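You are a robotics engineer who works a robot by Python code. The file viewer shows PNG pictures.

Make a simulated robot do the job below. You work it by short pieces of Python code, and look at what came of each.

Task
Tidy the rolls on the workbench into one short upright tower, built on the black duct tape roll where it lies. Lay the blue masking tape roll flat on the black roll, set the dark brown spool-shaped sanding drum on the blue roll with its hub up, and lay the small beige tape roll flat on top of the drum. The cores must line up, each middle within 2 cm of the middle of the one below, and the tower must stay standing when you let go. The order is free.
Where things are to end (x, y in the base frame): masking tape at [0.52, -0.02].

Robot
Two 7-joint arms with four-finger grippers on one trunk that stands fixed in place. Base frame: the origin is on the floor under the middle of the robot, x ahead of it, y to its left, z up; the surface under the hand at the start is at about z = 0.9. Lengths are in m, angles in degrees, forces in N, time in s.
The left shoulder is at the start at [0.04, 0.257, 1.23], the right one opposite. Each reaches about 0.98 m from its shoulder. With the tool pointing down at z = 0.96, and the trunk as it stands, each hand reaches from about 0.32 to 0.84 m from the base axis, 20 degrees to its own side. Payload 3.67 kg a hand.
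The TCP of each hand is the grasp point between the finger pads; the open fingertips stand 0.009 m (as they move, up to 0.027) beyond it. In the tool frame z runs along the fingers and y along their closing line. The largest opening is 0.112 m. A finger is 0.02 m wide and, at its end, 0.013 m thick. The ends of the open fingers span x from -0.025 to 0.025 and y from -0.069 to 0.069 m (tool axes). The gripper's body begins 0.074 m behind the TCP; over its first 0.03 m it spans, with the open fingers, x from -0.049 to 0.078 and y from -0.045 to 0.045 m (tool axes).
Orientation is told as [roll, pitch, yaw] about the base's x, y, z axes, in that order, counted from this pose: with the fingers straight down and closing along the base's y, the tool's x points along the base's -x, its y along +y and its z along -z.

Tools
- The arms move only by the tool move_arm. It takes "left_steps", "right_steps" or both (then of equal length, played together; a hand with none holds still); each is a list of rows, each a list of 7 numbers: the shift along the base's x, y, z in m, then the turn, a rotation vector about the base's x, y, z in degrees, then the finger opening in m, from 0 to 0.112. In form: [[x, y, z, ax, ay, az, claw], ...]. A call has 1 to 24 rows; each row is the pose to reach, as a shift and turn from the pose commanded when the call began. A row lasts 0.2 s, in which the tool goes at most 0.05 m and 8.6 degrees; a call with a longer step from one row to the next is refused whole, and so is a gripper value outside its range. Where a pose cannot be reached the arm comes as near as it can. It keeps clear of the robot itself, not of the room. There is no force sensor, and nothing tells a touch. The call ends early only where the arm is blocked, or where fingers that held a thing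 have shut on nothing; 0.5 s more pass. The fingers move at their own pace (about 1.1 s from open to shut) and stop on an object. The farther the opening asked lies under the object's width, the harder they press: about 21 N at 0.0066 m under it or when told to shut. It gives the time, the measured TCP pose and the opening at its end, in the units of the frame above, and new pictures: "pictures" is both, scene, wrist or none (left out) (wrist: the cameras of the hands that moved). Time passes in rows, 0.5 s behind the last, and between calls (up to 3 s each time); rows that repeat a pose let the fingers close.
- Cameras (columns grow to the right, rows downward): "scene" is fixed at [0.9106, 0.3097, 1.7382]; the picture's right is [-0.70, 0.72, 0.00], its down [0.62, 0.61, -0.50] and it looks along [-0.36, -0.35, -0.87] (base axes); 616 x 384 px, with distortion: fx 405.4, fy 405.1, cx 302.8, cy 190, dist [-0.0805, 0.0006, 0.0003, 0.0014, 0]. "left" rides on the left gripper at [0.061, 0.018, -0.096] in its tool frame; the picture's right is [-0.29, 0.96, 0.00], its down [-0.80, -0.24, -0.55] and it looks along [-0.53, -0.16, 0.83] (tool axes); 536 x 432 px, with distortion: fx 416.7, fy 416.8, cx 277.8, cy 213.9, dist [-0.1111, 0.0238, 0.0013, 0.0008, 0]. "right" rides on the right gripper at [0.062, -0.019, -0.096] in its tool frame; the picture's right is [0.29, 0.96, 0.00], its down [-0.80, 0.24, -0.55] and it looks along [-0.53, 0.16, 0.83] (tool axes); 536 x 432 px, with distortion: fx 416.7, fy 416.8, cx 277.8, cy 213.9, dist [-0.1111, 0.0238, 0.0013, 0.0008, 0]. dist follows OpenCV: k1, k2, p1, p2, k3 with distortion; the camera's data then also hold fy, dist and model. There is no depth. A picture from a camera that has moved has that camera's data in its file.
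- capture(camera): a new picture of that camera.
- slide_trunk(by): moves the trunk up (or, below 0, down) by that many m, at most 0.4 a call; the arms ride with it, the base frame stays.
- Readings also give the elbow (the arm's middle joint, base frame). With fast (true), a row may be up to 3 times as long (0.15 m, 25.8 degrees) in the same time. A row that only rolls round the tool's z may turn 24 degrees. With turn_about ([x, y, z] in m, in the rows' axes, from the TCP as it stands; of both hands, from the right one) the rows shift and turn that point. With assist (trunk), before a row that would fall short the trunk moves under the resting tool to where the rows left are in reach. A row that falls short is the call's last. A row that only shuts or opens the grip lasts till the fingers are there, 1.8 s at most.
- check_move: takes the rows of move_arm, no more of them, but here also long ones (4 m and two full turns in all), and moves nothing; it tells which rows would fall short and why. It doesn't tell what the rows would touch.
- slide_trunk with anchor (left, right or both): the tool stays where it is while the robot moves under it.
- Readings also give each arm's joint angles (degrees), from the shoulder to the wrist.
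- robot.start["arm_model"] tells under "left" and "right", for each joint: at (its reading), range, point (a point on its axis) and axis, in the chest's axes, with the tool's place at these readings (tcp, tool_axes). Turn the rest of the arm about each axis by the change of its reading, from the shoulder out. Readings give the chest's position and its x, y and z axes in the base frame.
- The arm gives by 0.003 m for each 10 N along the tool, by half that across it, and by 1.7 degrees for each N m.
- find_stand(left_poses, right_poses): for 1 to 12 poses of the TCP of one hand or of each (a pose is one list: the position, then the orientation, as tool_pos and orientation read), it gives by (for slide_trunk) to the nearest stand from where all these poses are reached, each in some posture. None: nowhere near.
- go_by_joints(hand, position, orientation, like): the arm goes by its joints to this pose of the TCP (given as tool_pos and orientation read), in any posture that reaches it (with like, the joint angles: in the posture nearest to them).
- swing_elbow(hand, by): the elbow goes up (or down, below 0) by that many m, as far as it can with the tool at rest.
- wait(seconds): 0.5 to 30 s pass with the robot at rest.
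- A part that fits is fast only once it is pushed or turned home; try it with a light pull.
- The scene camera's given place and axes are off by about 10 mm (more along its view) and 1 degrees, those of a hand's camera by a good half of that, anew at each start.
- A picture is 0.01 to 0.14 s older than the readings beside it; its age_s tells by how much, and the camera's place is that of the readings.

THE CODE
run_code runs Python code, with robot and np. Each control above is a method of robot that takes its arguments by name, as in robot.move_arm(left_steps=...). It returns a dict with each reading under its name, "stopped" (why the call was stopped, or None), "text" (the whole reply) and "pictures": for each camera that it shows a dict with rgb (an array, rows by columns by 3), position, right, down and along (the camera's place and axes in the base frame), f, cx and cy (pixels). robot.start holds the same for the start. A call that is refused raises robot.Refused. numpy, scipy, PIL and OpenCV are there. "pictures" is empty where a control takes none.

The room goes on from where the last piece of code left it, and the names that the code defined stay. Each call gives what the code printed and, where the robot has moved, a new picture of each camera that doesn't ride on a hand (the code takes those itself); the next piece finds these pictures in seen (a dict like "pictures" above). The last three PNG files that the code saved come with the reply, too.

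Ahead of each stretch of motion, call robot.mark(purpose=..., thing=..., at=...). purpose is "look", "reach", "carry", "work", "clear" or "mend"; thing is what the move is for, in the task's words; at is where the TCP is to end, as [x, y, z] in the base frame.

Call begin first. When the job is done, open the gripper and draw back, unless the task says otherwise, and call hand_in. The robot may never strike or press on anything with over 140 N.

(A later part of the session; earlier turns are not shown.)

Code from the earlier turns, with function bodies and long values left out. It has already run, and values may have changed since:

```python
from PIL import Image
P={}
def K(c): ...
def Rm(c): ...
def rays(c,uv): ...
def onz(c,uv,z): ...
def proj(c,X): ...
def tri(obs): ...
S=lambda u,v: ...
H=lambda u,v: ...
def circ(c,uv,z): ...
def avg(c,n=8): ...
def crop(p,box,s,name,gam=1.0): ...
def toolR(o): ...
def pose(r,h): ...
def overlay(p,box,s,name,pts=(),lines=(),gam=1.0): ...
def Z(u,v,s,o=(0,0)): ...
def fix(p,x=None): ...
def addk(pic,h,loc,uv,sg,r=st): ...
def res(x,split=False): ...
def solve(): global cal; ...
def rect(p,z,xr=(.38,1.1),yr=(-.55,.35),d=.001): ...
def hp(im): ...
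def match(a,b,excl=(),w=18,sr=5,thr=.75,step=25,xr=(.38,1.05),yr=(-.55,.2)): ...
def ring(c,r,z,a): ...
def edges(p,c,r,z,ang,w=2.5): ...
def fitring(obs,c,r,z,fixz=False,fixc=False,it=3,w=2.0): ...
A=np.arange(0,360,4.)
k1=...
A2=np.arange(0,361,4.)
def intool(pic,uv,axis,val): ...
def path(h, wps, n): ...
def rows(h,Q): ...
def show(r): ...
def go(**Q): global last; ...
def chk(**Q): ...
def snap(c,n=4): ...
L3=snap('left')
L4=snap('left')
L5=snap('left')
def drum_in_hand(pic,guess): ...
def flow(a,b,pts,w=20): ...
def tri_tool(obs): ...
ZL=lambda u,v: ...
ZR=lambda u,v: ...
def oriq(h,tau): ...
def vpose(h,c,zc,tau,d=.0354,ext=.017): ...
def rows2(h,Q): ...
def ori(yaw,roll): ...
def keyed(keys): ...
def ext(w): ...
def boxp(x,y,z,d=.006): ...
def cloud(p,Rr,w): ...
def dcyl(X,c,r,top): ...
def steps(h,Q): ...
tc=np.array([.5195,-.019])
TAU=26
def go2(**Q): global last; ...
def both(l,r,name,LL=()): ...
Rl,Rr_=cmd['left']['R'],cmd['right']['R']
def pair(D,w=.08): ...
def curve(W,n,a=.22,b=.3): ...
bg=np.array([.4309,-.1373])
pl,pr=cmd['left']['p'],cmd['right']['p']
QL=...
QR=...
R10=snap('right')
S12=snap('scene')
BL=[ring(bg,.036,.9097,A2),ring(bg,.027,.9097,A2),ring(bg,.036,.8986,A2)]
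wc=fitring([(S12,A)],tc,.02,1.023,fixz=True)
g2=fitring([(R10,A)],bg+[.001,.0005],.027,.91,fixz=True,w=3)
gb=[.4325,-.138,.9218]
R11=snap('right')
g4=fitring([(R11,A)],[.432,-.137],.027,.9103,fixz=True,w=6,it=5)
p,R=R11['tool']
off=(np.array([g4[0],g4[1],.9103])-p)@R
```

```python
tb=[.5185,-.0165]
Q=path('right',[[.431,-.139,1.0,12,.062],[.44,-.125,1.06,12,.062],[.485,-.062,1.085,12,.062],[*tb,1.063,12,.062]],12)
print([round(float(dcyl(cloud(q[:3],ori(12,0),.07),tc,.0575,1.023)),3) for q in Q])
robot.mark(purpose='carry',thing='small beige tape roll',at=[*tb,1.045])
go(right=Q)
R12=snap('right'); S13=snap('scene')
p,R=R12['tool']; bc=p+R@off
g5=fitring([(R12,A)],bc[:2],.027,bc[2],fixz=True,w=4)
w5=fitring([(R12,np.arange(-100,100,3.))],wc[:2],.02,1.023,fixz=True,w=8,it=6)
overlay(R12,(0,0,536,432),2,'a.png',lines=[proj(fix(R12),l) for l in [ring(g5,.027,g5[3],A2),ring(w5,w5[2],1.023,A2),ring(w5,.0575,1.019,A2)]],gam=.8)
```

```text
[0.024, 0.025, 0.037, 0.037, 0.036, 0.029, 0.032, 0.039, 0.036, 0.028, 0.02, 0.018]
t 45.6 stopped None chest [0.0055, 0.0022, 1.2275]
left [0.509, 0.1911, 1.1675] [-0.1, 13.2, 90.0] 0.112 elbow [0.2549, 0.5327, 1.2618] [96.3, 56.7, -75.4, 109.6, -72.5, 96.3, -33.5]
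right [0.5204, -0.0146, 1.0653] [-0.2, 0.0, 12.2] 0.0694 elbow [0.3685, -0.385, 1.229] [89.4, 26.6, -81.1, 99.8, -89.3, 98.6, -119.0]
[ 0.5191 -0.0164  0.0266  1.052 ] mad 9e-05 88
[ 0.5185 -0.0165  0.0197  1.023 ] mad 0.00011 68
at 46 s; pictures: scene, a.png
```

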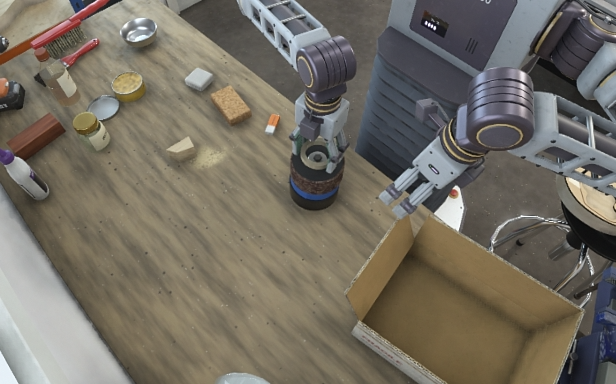

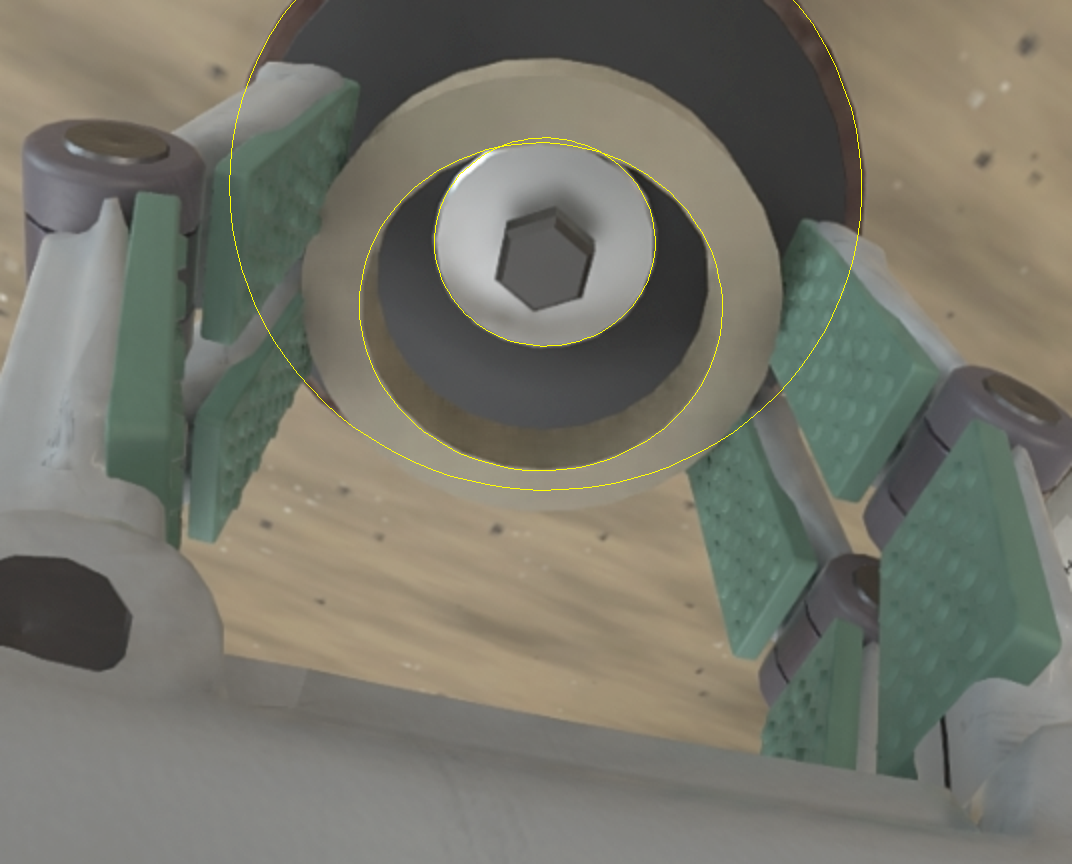

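```python
fb=[.5183,-.0165,1.0445]
robot.mark(purpose='carry',thing='small beige tape roll',at=fb)
go(right=path('right',[[*fb,12,.062]],3))
R13=snap('right')
p,R=R13['tool']; bc=p+R@off
g6=fitring([(R13,A)],bc[:2],.027,bc[2],fixz=True,w=4)
w6=fitring([(R13,A)],w5[:2],.02,1.023,fixz=True,w=6,it=6)
overlay(R13,(0,0,536,432),2,'a.png',gam=.8)
```

```text
t 46.6 stopped None chest [0.0054, 0.0022, 1.2276]
left [0.5089, 0.191, 1.1676] [-0.2, 13.2, 90.0] 0.112 elbow [0.2549, 0.5327, 1.2618] [96.3, 56.7, -75.4, 109.6, -72.5, 96.3, -33.5]
right [0.519, -0.0162, 1.0464] [0.0, 0.1, 12.2] 0.0694 elbow [0.3668, -0.3876, 1.2216] [88.0, 27.0, -82.1, 100.4, -90.7, 97.1, -119.0]
[ 0.5181 -0.0192  0.0269  1.0331] mad 6e-05 89
[ 0.5181 -0.0191  0.0195  1.023 ] mad 0.00019 91
at 47 s; pictures: scene, a.png
```

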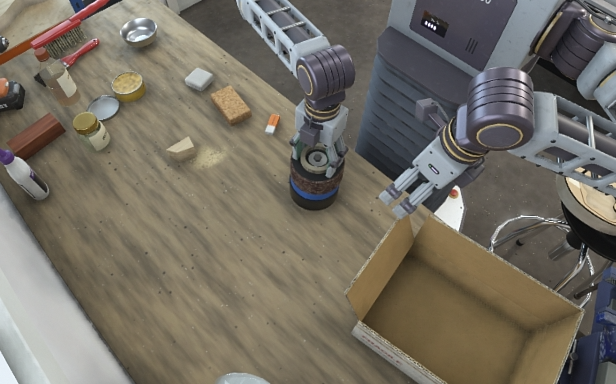

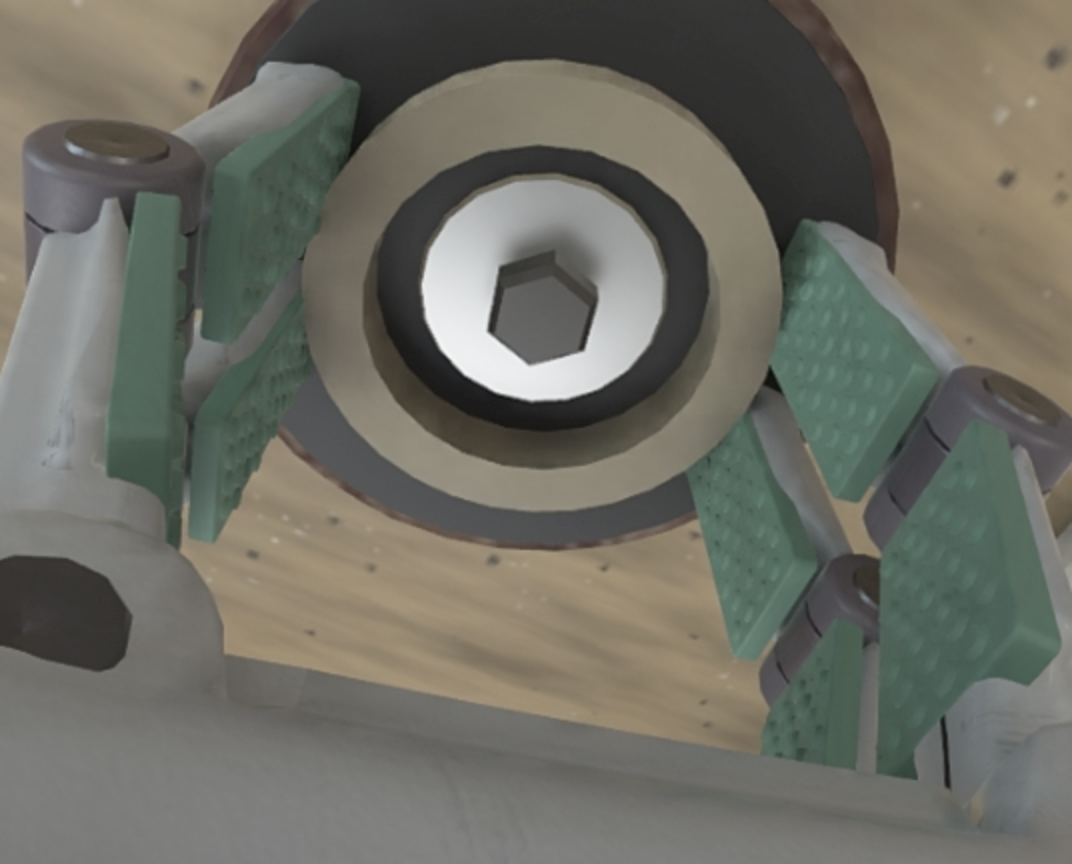

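```python
Q=path('right',[[.516,-.02,1.09,12,.1],[.485,-.08,1.15,12,.1],[.44,-.16,1.17,12,.1]],9); Q[:,4]=.1
robot.mark(purpose='clear',thing='small beige tape roll',at=[.44,-.16,1.17])
go(right=np.r_[[[*fb,12,.1]],Q])
R14=snap('right'); S14=snap('scene',8)
print('beige'); fitring([(S14,A),(R14,A)],[.518,-.018],.036,1.033,w=2.5)
print('hub'); fitring([(S14,A)],[.518,-.018],.02,1.023,fixz=True,w=1.5)
print('black'); fitring([(S14,np.arange(-30,110,4.)),(R14,np.arange(180,290,4.))],k1[:2],.0575,.8986,fixz=True)
FL=[ring(k1,.057,.8986,A2),ring(k1,.056,.947,A2),ring(k1,.056,.9715,A2)]
overlay(R14,(0,0,536,432),2,'a.png',lines=[proj(fix(R14),l[38:80]) for l in FL],gam=.8)
im=Image.new('RGB',(1232,1536)); im.paste(overlay(P['scene'],(0,0,616,384),2,None),(0,0)); im.paste(overlay(S14,(0,0,616,384),2,None),(0,768)); im.save('b.png')
overlay(S14,(270,125,365,220),9,'c.png',gam=.8)
```

```text
t 50.1 stopped None chest [0.0048, 0.001, 1.2303]
left [0.508, 0.1904, 1.1673] [-0.2, 13.2, 90.0] 0.112 elbow [0.2589, 0.5318, 1.2589] [96.1, 56.7, -75.5, 109.6, -72.6, 96.1, -33.6]
right [0.4383, -0.1578, 1.1711] [0.0, 0.1, 12.2] 0.1005 elbow [0.2739, -0.5103, 1.2913] [102.0, 51.4, -78.4, 119.2, -73.0, 104.3, -121.5]
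beige
[ 0.5186 -0.0174  0.0365  1.0333] mad 0.00041 163
hub
[ 0.5182 -0.0168  0.0204  1.023 ] mad 0.00046 85
black
[ 0.5202 -0.0195  0.0574  0.8986] mad 0.0003 63
at 50 s; pictures: scene, a.png, b.png, c.png
```

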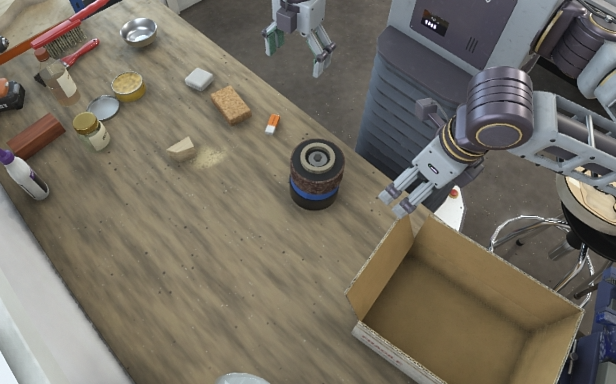

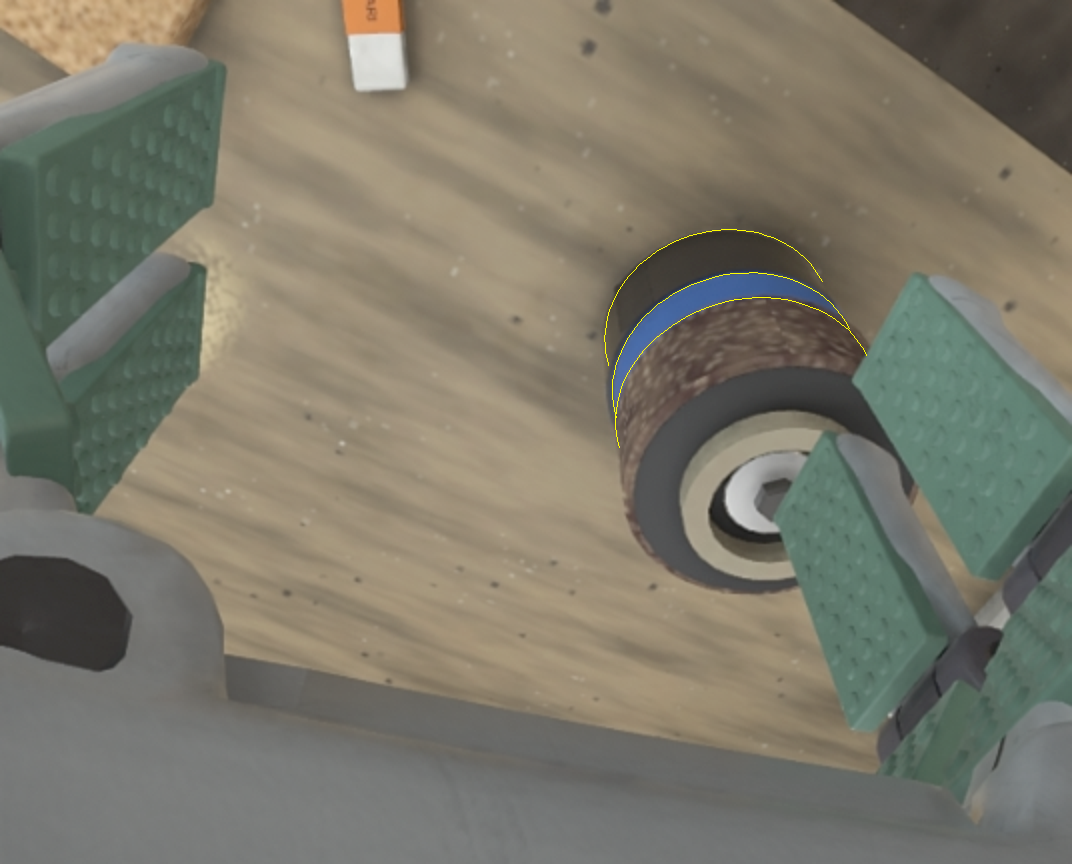

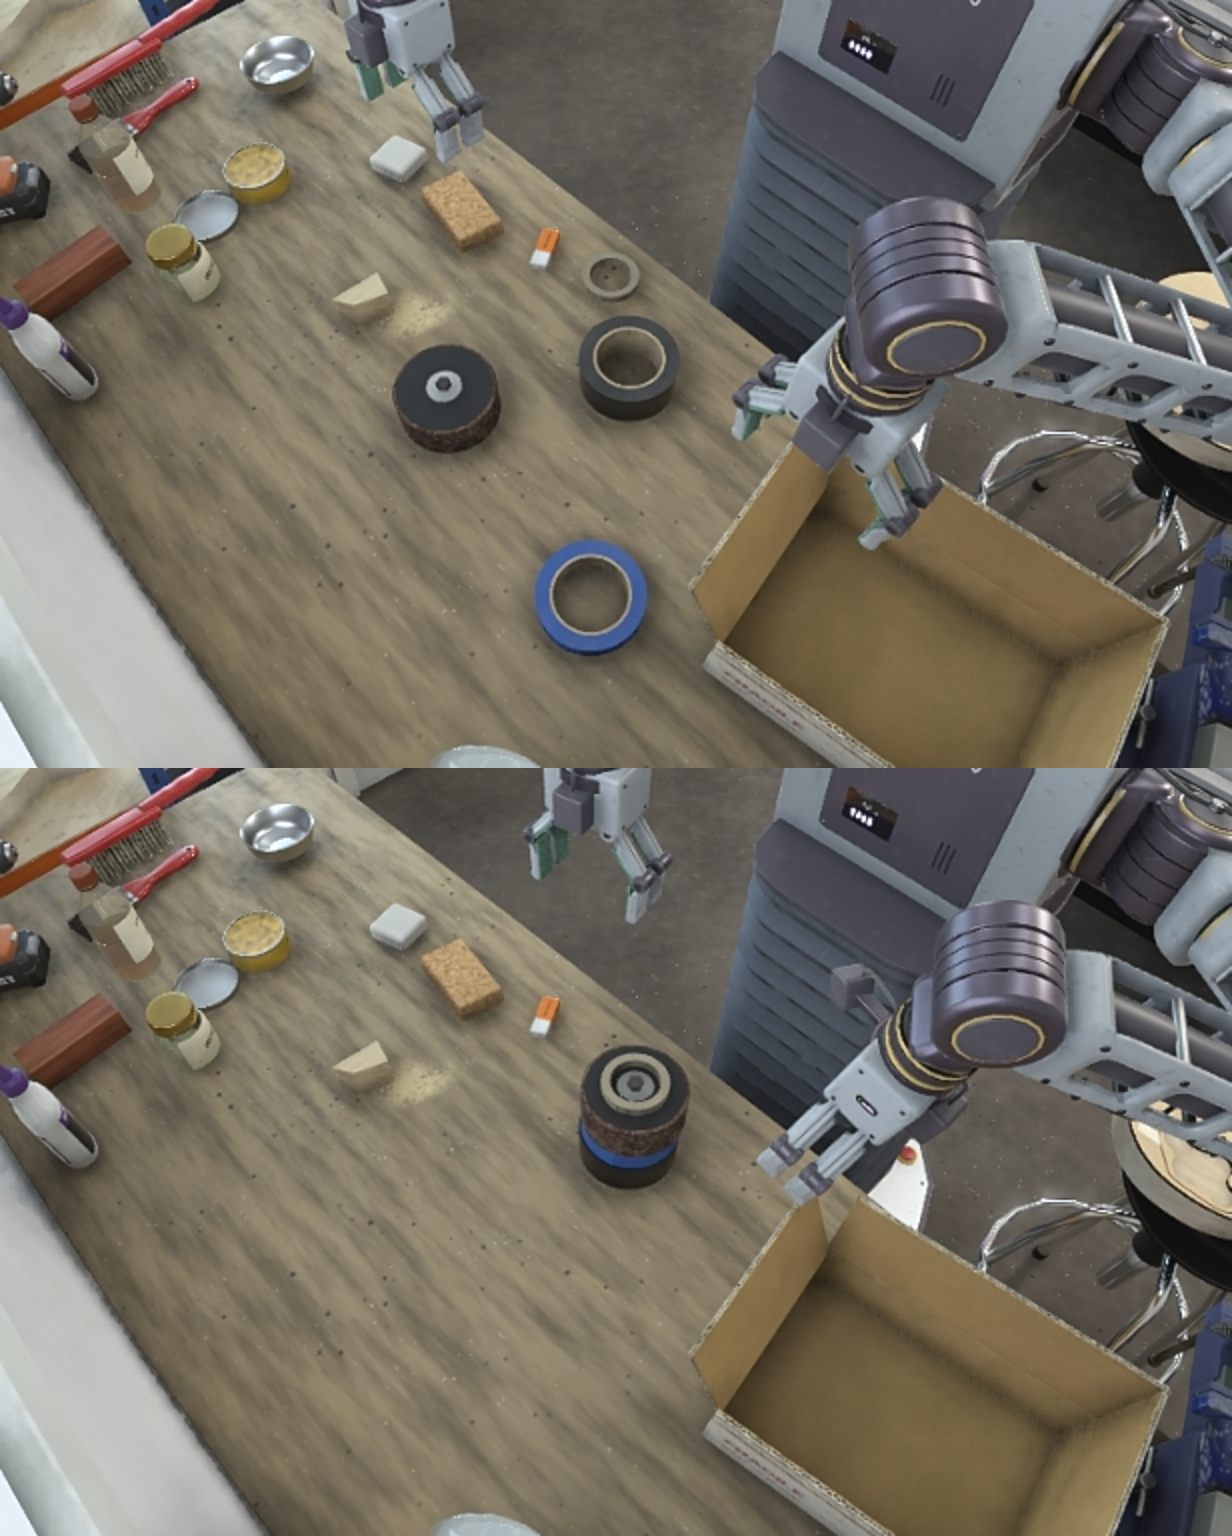

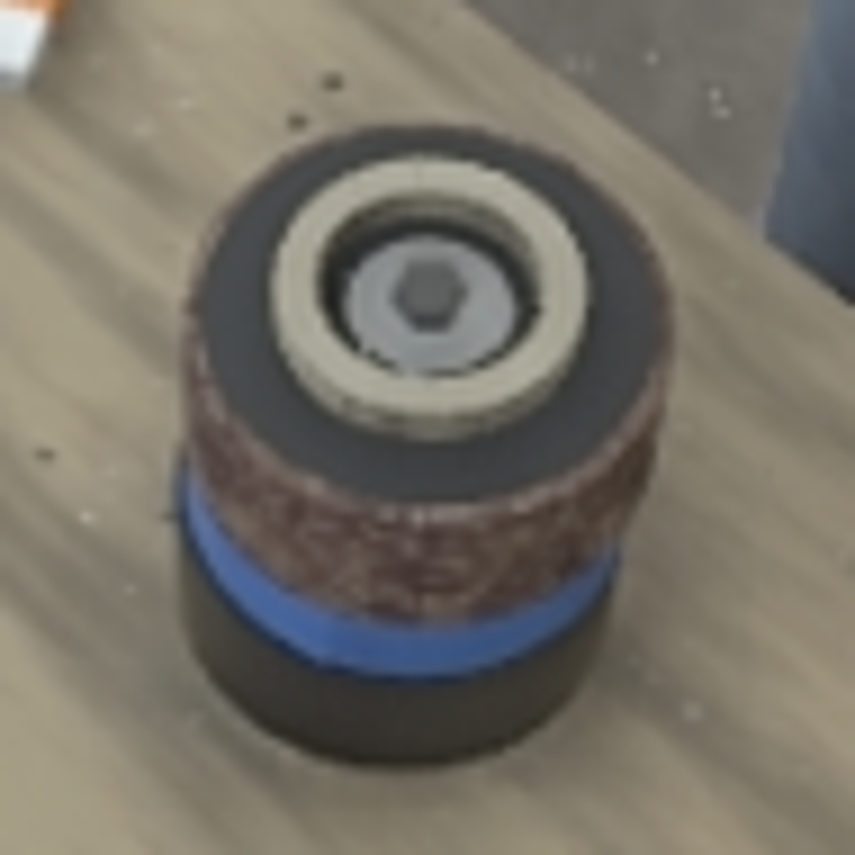

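Request:
hand_in()

```text
Handed in.
```

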